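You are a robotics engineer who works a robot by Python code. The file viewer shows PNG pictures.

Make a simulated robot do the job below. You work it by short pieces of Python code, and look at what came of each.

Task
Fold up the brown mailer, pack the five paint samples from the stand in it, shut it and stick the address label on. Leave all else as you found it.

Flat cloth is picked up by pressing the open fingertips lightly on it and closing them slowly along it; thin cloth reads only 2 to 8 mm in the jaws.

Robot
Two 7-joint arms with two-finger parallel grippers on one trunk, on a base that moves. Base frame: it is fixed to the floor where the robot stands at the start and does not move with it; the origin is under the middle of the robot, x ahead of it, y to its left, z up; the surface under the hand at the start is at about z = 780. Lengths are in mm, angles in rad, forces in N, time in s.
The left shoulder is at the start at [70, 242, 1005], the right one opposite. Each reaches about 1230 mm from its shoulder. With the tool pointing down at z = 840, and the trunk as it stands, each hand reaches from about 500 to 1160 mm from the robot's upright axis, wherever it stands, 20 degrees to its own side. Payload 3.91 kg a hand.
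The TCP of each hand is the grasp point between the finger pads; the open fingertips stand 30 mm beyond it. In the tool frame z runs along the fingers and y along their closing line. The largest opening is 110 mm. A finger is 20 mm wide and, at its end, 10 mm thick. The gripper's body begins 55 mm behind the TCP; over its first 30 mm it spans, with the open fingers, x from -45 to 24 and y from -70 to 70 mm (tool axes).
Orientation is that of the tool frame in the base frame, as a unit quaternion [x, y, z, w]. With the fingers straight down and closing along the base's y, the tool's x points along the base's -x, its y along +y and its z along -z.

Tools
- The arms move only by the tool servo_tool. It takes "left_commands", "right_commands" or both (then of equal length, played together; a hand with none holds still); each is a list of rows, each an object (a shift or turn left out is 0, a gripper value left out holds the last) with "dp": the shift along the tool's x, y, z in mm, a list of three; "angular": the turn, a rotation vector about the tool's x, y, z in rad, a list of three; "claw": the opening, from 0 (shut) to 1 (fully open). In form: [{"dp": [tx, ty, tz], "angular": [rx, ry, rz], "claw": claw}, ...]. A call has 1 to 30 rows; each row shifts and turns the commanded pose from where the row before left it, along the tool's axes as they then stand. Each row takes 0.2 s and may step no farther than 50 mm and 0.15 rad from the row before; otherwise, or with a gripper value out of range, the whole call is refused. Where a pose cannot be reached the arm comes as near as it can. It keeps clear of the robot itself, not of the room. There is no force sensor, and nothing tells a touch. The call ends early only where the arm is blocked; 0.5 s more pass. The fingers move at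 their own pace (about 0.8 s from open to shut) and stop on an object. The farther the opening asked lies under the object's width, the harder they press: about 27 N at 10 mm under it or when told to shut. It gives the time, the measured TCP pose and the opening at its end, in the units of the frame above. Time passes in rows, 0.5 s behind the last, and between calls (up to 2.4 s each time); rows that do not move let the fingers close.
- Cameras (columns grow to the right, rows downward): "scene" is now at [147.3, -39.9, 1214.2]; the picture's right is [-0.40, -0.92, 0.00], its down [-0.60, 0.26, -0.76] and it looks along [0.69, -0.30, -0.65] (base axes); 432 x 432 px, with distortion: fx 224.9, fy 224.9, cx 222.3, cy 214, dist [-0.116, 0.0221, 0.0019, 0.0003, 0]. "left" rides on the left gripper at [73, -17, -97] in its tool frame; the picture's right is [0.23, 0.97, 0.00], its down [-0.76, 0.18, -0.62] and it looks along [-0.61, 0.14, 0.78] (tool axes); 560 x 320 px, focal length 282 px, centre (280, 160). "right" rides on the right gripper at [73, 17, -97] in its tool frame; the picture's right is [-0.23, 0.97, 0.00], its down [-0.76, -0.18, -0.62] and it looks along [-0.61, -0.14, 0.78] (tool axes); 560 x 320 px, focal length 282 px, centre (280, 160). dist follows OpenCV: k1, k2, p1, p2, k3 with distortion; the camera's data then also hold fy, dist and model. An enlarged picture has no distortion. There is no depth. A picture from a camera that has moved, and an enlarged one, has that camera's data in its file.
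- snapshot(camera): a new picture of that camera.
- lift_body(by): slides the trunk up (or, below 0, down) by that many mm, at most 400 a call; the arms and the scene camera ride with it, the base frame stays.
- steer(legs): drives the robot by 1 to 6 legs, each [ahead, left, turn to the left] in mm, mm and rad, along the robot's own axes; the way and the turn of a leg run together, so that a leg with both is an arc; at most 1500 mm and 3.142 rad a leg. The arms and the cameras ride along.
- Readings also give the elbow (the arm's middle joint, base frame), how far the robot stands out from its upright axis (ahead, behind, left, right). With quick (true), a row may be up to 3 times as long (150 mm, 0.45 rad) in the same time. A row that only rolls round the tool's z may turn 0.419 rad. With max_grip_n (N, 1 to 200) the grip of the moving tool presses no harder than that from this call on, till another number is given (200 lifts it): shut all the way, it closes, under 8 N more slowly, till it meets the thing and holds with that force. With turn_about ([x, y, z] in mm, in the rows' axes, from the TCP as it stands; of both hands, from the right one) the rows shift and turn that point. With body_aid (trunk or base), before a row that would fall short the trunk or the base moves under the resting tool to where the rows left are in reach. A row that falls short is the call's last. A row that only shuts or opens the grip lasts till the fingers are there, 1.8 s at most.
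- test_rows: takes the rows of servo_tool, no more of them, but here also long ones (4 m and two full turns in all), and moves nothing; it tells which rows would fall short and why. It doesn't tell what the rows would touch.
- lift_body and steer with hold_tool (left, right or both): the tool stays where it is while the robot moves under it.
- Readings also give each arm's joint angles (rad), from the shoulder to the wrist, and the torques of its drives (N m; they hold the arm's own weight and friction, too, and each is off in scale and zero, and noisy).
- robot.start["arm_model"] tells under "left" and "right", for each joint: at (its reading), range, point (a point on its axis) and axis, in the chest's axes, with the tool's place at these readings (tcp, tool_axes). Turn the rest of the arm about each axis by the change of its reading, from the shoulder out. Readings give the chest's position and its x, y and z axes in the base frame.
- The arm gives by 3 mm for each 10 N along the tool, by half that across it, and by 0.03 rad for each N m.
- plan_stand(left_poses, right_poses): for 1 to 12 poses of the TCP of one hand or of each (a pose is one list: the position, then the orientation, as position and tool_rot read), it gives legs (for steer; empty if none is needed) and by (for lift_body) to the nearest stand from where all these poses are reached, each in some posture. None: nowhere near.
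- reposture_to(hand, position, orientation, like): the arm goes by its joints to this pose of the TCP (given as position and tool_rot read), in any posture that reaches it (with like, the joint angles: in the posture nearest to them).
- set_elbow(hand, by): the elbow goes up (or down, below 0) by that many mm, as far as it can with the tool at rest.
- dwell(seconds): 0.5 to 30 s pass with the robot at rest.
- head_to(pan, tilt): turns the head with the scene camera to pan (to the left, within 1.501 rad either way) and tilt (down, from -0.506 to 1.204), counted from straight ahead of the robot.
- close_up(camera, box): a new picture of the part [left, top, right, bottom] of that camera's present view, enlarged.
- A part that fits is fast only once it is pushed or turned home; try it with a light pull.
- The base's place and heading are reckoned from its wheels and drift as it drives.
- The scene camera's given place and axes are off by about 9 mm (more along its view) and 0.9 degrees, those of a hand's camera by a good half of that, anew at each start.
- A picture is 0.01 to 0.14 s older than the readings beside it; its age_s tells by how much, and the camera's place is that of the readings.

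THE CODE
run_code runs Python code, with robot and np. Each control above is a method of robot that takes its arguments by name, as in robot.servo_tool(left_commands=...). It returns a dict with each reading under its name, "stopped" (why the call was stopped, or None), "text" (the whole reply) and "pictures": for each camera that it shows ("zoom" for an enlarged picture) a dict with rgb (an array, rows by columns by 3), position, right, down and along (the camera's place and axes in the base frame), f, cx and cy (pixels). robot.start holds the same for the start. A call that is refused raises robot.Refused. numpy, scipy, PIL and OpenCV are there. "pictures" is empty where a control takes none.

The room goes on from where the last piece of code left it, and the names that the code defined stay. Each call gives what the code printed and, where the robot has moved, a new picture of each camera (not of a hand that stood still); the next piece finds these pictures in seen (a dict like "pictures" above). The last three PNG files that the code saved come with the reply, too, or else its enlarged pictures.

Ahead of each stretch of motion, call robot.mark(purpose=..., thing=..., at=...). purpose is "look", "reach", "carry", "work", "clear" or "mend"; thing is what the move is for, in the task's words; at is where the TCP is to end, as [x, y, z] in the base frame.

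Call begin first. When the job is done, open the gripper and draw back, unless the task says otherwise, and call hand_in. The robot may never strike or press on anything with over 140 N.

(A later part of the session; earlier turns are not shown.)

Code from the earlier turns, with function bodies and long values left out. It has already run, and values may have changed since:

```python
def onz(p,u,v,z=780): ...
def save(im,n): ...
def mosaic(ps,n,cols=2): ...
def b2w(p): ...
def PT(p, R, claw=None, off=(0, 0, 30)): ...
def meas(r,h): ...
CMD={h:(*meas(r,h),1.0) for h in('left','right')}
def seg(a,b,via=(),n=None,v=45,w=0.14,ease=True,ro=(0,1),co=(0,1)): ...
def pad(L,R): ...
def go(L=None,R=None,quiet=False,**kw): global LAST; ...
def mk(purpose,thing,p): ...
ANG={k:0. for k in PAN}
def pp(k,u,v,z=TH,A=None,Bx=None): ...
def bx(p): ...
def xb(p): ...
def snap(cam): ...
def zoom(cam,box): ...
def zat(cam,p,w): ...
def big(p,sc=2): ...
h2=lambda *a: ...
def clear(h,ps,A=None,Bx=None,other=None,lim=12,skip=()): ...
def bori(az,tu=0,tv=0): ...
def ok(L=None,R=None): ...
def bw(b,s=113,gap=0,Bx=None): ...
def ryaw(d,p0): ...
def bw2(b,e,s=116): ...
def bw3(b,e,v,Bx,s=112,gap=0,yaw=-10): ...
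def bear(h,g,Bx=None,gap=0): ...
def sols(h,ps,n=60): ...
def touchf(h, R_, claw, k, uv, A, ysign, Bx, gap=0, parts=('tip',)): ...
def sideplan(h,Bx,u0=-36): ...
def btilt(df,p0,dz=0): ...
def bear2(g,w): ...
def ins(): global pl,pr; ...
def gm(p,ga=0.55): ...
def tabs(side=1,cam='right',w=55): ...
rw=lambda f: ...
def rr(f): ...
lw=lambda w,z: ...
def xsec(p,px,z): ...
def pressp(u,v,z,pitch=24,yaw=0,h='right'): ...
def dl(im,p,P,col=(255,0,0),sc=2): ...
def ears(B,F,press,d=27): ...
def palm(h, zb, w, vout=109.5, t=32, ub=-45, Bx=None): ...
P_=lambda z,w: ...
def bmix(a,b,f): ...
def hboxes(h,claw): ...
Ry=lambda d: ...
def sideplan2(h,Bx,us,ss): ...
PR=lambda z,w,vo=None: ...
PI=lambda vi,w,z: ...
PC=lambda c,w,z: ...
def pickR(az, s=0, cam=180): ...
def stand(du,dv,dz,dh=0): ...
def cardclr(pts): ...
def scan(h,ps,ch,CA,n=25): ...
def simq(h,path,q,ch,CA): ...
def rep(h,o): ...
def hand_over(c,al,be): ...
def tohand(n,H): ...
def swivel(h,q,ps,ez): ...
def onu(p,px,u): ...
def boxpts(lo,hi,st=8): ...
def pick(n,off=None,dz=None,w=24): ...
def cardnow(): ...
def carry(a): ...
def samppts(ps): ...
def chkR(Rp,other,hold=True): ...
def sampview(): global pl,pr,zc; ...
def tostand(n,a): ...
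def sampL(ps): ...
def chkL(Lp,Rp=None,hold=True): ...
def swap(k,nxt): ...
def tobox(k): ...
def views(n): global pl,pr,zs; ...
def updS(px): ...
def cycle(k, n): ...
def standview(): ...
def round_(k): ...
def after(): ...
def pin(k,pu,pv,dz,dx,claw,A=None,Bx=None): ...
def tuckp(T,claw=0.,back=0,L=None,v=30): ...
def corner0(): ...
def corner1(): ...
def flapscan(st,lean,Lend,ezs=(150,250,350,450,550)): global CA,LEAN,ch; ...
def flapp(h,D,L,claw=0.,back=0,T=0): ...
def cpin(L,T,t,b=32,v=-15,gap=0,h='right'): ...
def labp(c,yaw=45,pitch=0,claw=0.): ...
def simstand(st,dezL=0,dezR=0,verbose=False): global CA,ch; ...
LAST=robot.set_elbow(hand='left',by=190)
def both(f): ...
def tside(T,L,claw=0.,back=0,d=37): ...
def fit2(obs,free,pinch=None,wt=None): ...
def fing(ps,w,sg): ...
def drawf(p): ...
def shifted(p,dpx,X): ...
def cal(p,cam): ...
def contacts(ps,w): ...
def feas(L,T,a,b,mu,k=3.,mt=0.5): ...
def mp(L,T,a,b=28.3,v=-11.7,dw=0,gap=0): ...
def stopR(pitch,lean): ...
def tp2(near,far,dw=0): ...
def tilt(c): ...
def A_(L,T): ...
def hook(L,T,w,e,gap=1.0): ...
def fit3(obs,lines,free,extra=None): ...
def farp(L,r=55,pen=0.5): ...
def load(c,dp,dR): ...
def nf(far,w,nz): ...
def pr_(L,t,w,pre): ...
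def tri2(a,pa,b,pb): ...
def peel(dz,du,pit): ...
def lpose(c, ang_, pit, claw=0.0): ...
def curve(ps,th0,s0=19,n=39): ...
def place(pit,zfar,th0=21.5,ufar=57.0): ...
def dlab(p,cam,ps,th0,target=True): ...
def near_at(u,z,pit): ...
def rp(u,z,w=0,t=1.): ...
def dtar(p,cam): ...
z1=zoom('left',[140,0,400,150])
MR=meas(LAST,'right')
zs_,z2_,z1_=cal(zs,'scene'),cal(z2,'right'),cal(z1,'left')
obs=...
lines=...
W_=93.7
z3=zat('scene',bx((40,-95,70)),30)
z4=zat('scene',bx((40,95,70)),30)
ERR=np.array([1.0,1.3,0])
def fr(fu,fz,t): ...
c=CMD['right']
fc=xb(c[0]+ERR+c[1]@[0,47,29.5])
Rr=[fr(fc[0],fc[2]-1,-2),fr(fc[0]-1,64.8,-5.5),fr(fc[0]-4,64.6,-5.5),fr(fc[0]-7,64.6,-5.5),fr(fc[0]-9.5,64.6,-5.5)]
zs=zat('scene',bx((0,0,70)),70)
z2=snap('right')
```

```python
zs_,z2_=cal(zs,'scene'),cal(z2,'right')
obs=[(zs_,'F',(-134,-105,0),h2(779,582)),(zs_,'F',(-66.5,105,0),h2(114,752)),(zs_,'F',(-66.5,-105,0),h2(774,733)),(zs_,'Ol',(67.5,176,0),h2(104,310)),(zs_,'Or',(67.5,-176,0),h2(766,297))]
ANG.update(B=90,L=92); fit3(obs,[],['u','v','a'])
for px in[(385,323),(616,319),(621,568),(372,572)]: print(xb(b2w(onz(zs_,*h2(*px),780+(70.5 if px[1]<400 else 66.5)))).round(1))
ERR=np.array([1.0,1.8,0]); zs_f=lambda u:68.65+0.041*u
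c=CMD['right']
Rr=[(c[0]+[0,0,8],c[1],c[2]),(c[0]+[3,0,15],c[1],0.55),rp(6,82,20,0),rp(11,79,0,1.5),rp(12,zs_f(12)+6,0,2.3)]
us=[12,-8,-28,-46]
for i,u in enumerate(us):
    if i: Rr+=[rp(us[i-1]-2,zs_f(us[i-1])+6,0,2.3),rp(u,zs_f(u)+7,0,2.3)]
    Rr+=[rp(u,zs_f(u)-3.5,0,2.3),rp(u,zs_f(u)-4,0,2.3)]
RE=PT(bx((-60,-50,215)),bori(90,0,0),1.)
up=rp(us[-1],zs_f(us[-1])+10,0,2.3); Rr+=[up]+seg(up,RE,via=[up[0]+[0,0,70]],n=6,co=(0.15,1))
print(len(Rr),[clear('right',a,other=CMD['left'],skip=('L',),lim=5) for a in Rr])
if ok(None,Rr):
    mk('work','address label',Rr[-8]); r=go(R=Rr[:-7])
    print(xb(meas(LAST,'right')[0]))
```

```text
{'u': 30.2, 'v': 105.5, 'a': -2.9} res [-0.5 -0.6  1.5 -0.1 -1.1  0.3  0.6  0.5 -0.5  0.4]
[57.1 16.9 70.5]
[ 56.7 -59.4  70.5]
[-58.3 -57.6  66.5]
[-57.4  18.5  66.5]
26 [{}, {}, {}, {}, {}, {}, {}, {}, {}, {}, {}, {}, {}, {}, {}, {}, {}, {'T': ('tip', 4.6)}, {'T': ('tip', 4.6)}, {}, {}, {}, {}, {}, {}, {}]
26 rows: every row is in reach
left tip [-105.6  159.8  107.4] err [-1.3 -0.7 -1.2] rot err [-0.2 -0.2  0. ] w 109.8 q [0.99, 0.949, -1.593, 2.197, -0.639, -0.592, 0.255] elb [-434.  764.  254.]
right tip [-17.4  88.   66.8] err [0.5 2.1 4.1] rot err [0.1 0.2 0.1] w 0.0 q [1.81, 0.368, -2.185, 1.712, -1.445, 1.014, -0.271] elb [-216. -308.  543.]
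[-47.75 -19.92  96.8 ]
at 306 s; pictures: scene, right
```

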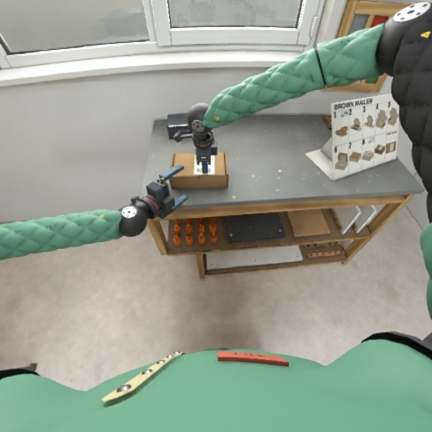

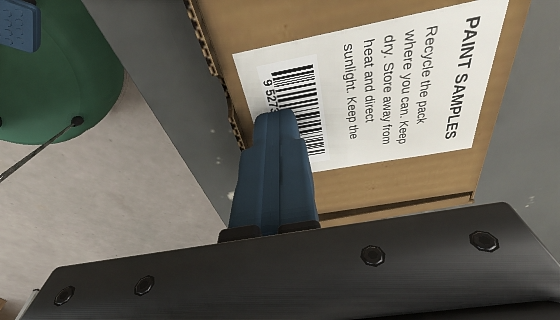

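```python
l0=CMD['left']; LE=(l0[0]+np.array([-15,70,50.]),l0[1],1.)
Ll=seg(l0,LE,n=6)
Lp,Rp=pad(Ll,Rr[-7:])
print([clear('left',a,other=b,lim=15) for a,b in zip(Lp,Rp)])
if ok(Lp,Rp):
    mk('clear','mailer',RE); r=go(L=Lp,R=Rp)
zs=zat('scene',bx((0,0,50)),70); z2=zoom('right',[150,0,470,190]); z1=snap('left')
save(big(zs),'a.png'); mosaic([big(z2),big(z1)],'b.png',1)
```

```text
[{}, {}, {}, {}, {}, {}, {}]
7 rows: every row is in reach
left tip [-119.   229.   157.9] err [ 0.3 -1.4 -0.7] rot err [-0.2 -0.2  0. ] w 109.8 q [1.042, 1.122, -1.573, 2.292, -0.604, -0.506, 0.286] elb [-487.  814.  310.]
right tip [-32.6  58.8 216.9] err [-0.2  0.1  1.9] rot err [0.1 0.1 0.3] w 110.1 q [1.983, 0.473, -2.107, 1.799, -1.272, 1.171, -0.354] elb [-262. -357.  625.]
at 308 s; pictures: scene, right, left, a.png, b.png
```

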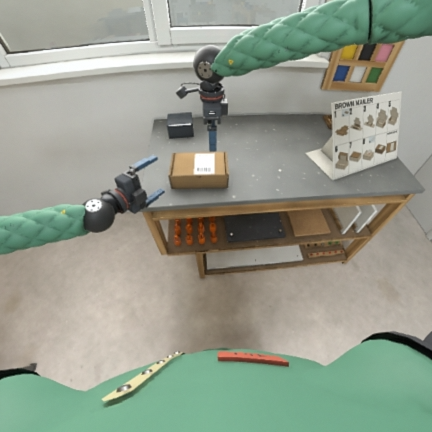

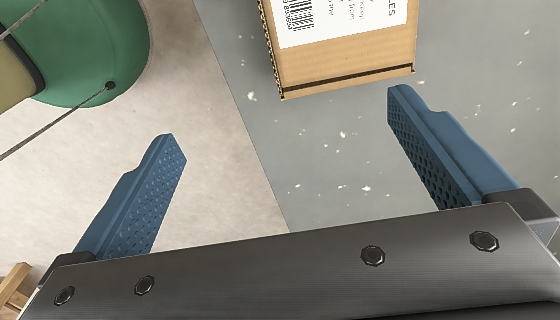

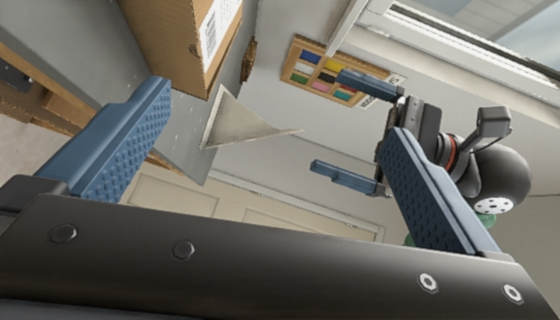

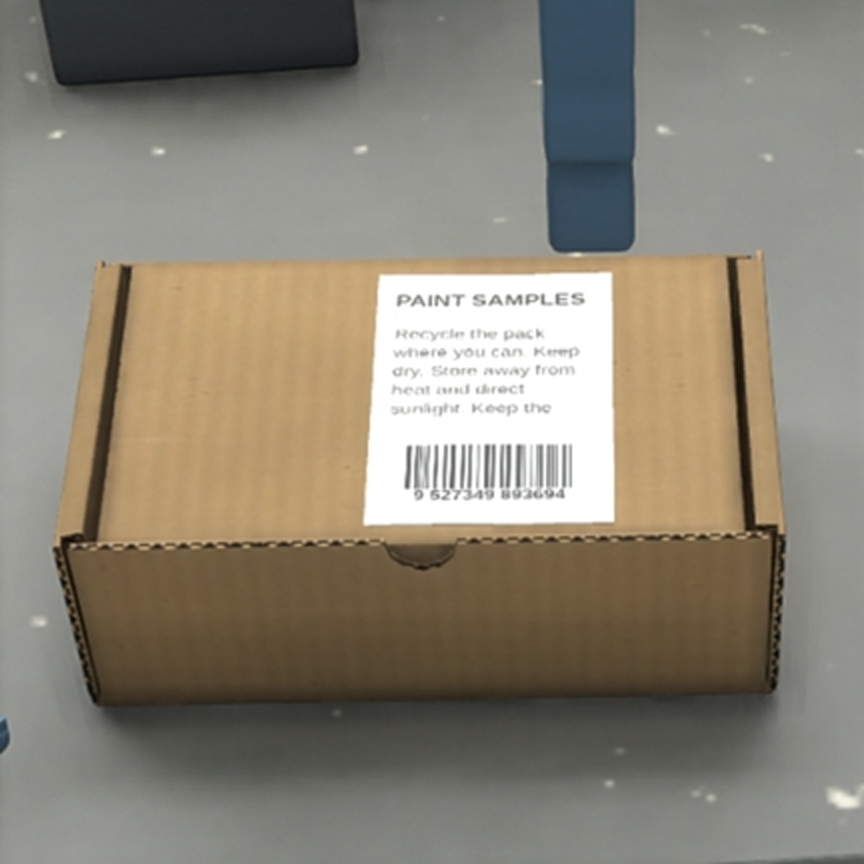

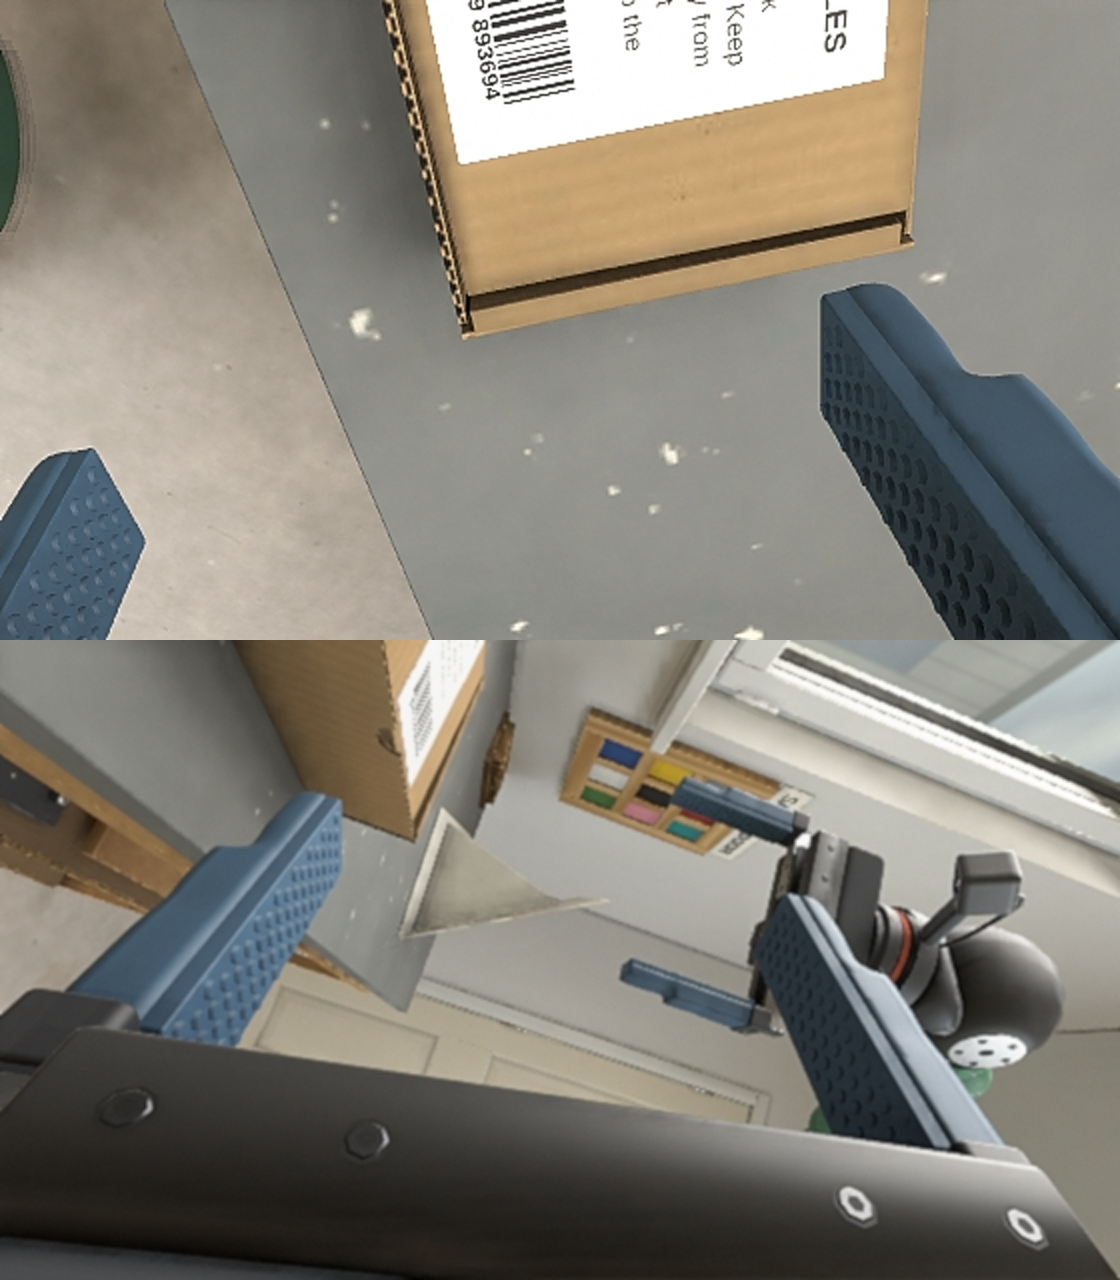

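```python
za=zs; zb=z2
LAST=robot.dwell(seconds=6)
zs=zat('scene',bx((0,0,50)),70); z2=zoom('right',[150,0,470,190])
zs_=cal(za,'scene')
obs=[(zs_,'F',(-134,105,0),h2(69,549)),(zs_,'F',(-134,-105,0),h2(772,538)),(zs_,'F',(-66.5,105,0),h2(103,706)),(zs_,'F',(-66.5,-105,0),h2(767,693)),(zs_,'Ol',(67.5,176,0),h2(97,263)),(zs_,'Or',(67.5,-176,0),h2(762,252))]
fit3(obs,[],['u','v','a'])
Q=np.array([xb(b2w(onz(zs_,*h2(*px),780+(70.5 if px[1]<400 else 68)))) for px in[(380,275),(611,272),(615,521),(364,524)]]); print(Q.round(1),Q.mean(0).round(1))
zo=zoom('scene',[130,40,432,260])
save(np.hstack([big(za),big(zs)]),'a.png'); mosaic([big(zb),big(z2)],'b.png',1); save(big(zo),'c.png')
```

```text
{'u': 28.0, 'v': 106.3, 'a': -3.4} res [ 0.3  0.3 -0.5 -0.2  1.3 -0.  -1.1 -0.1  0.3 -0.  -0.3  0.5]
[[ 57.7  16.4  70.5]
 [ 57.5 -59.3  70.5]
 [-58.5 -58.2  68. ]
 [-57.9  17.8  68. ]] [ -0.3 -20.9  69.2]
at 314 s; pictures: scene, a.png, b.png, c.png
```

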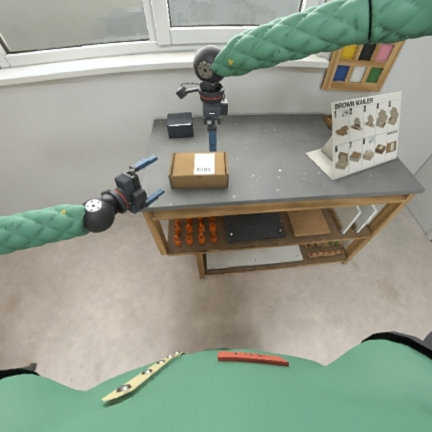

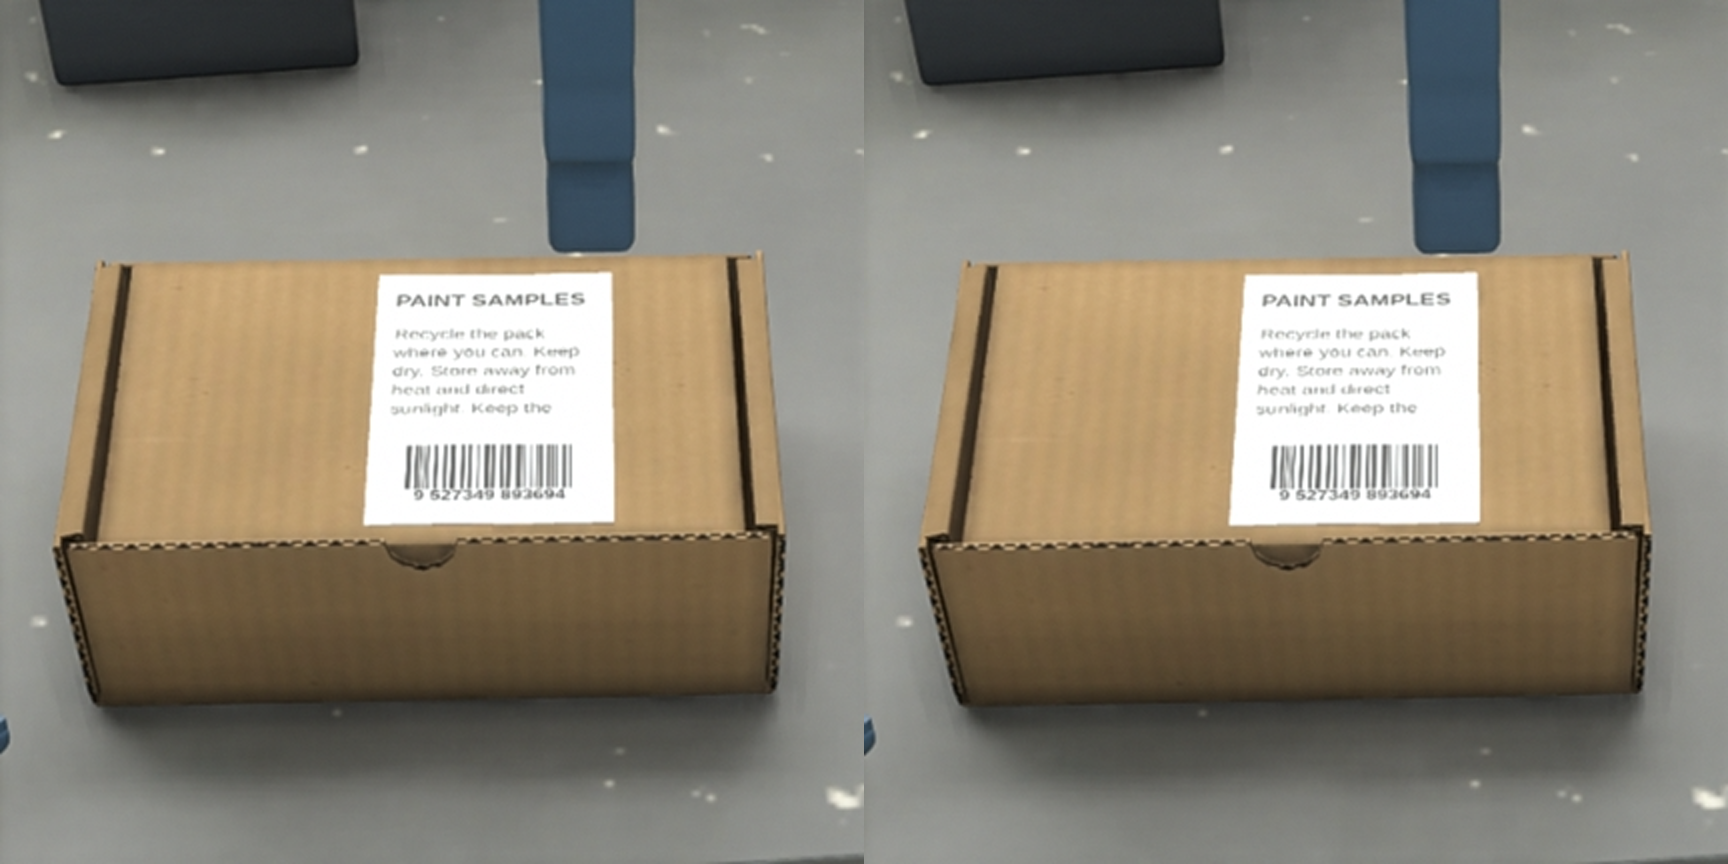

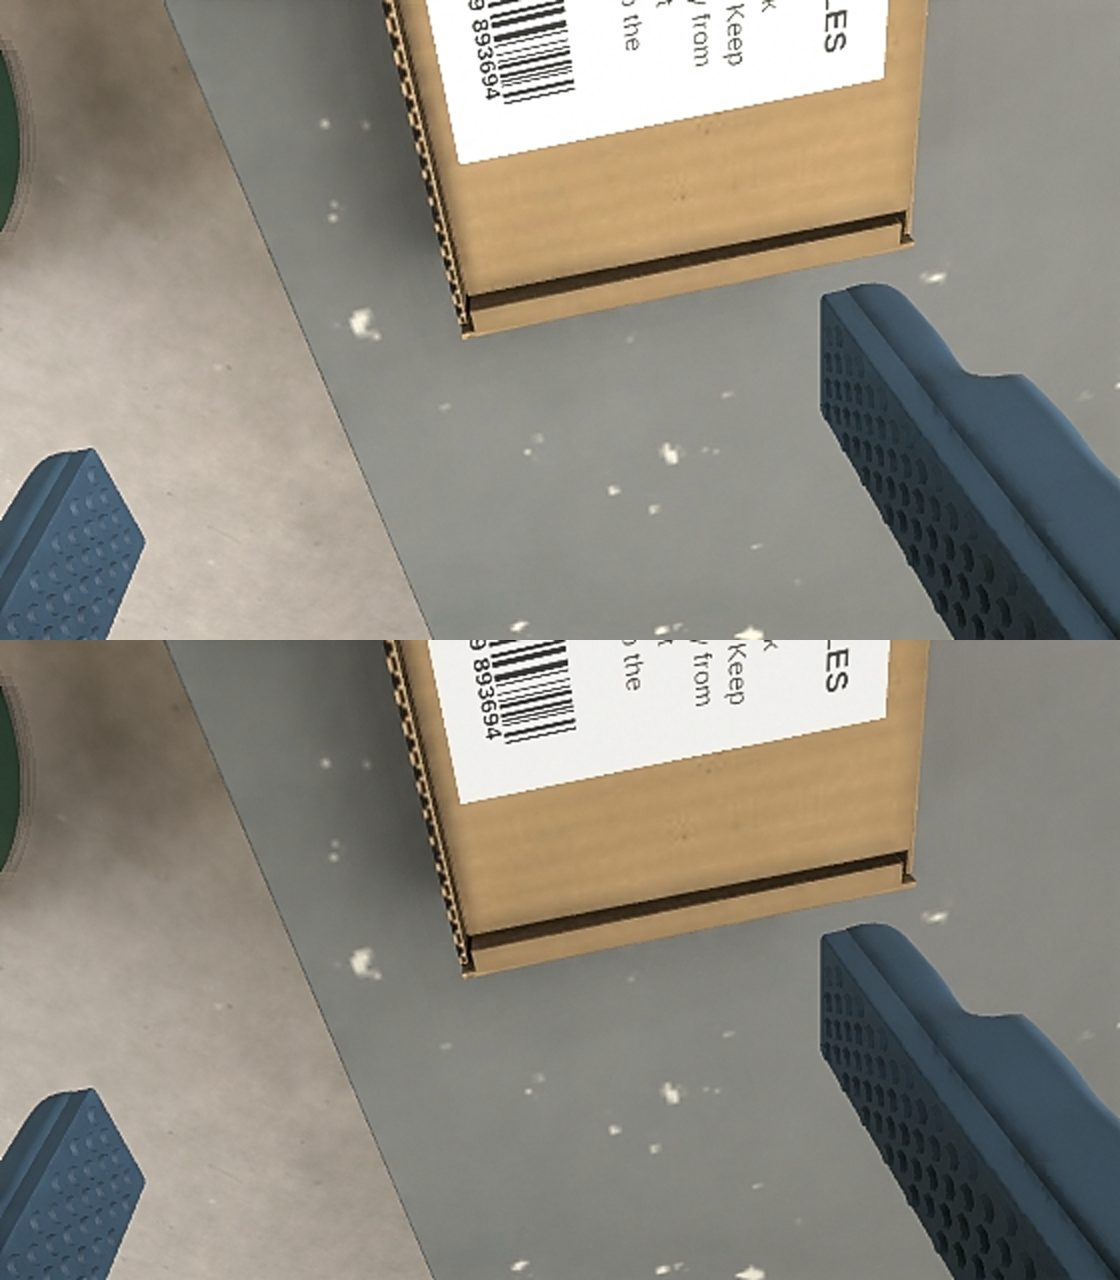

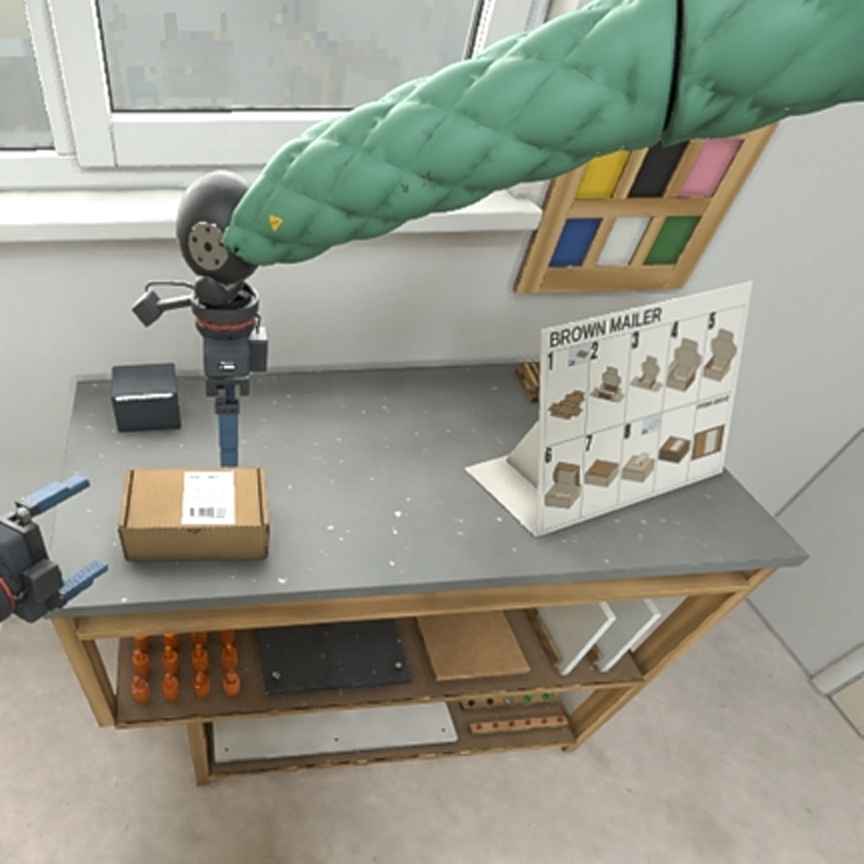

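Request:
hand_in()

```text
Handed in.
```

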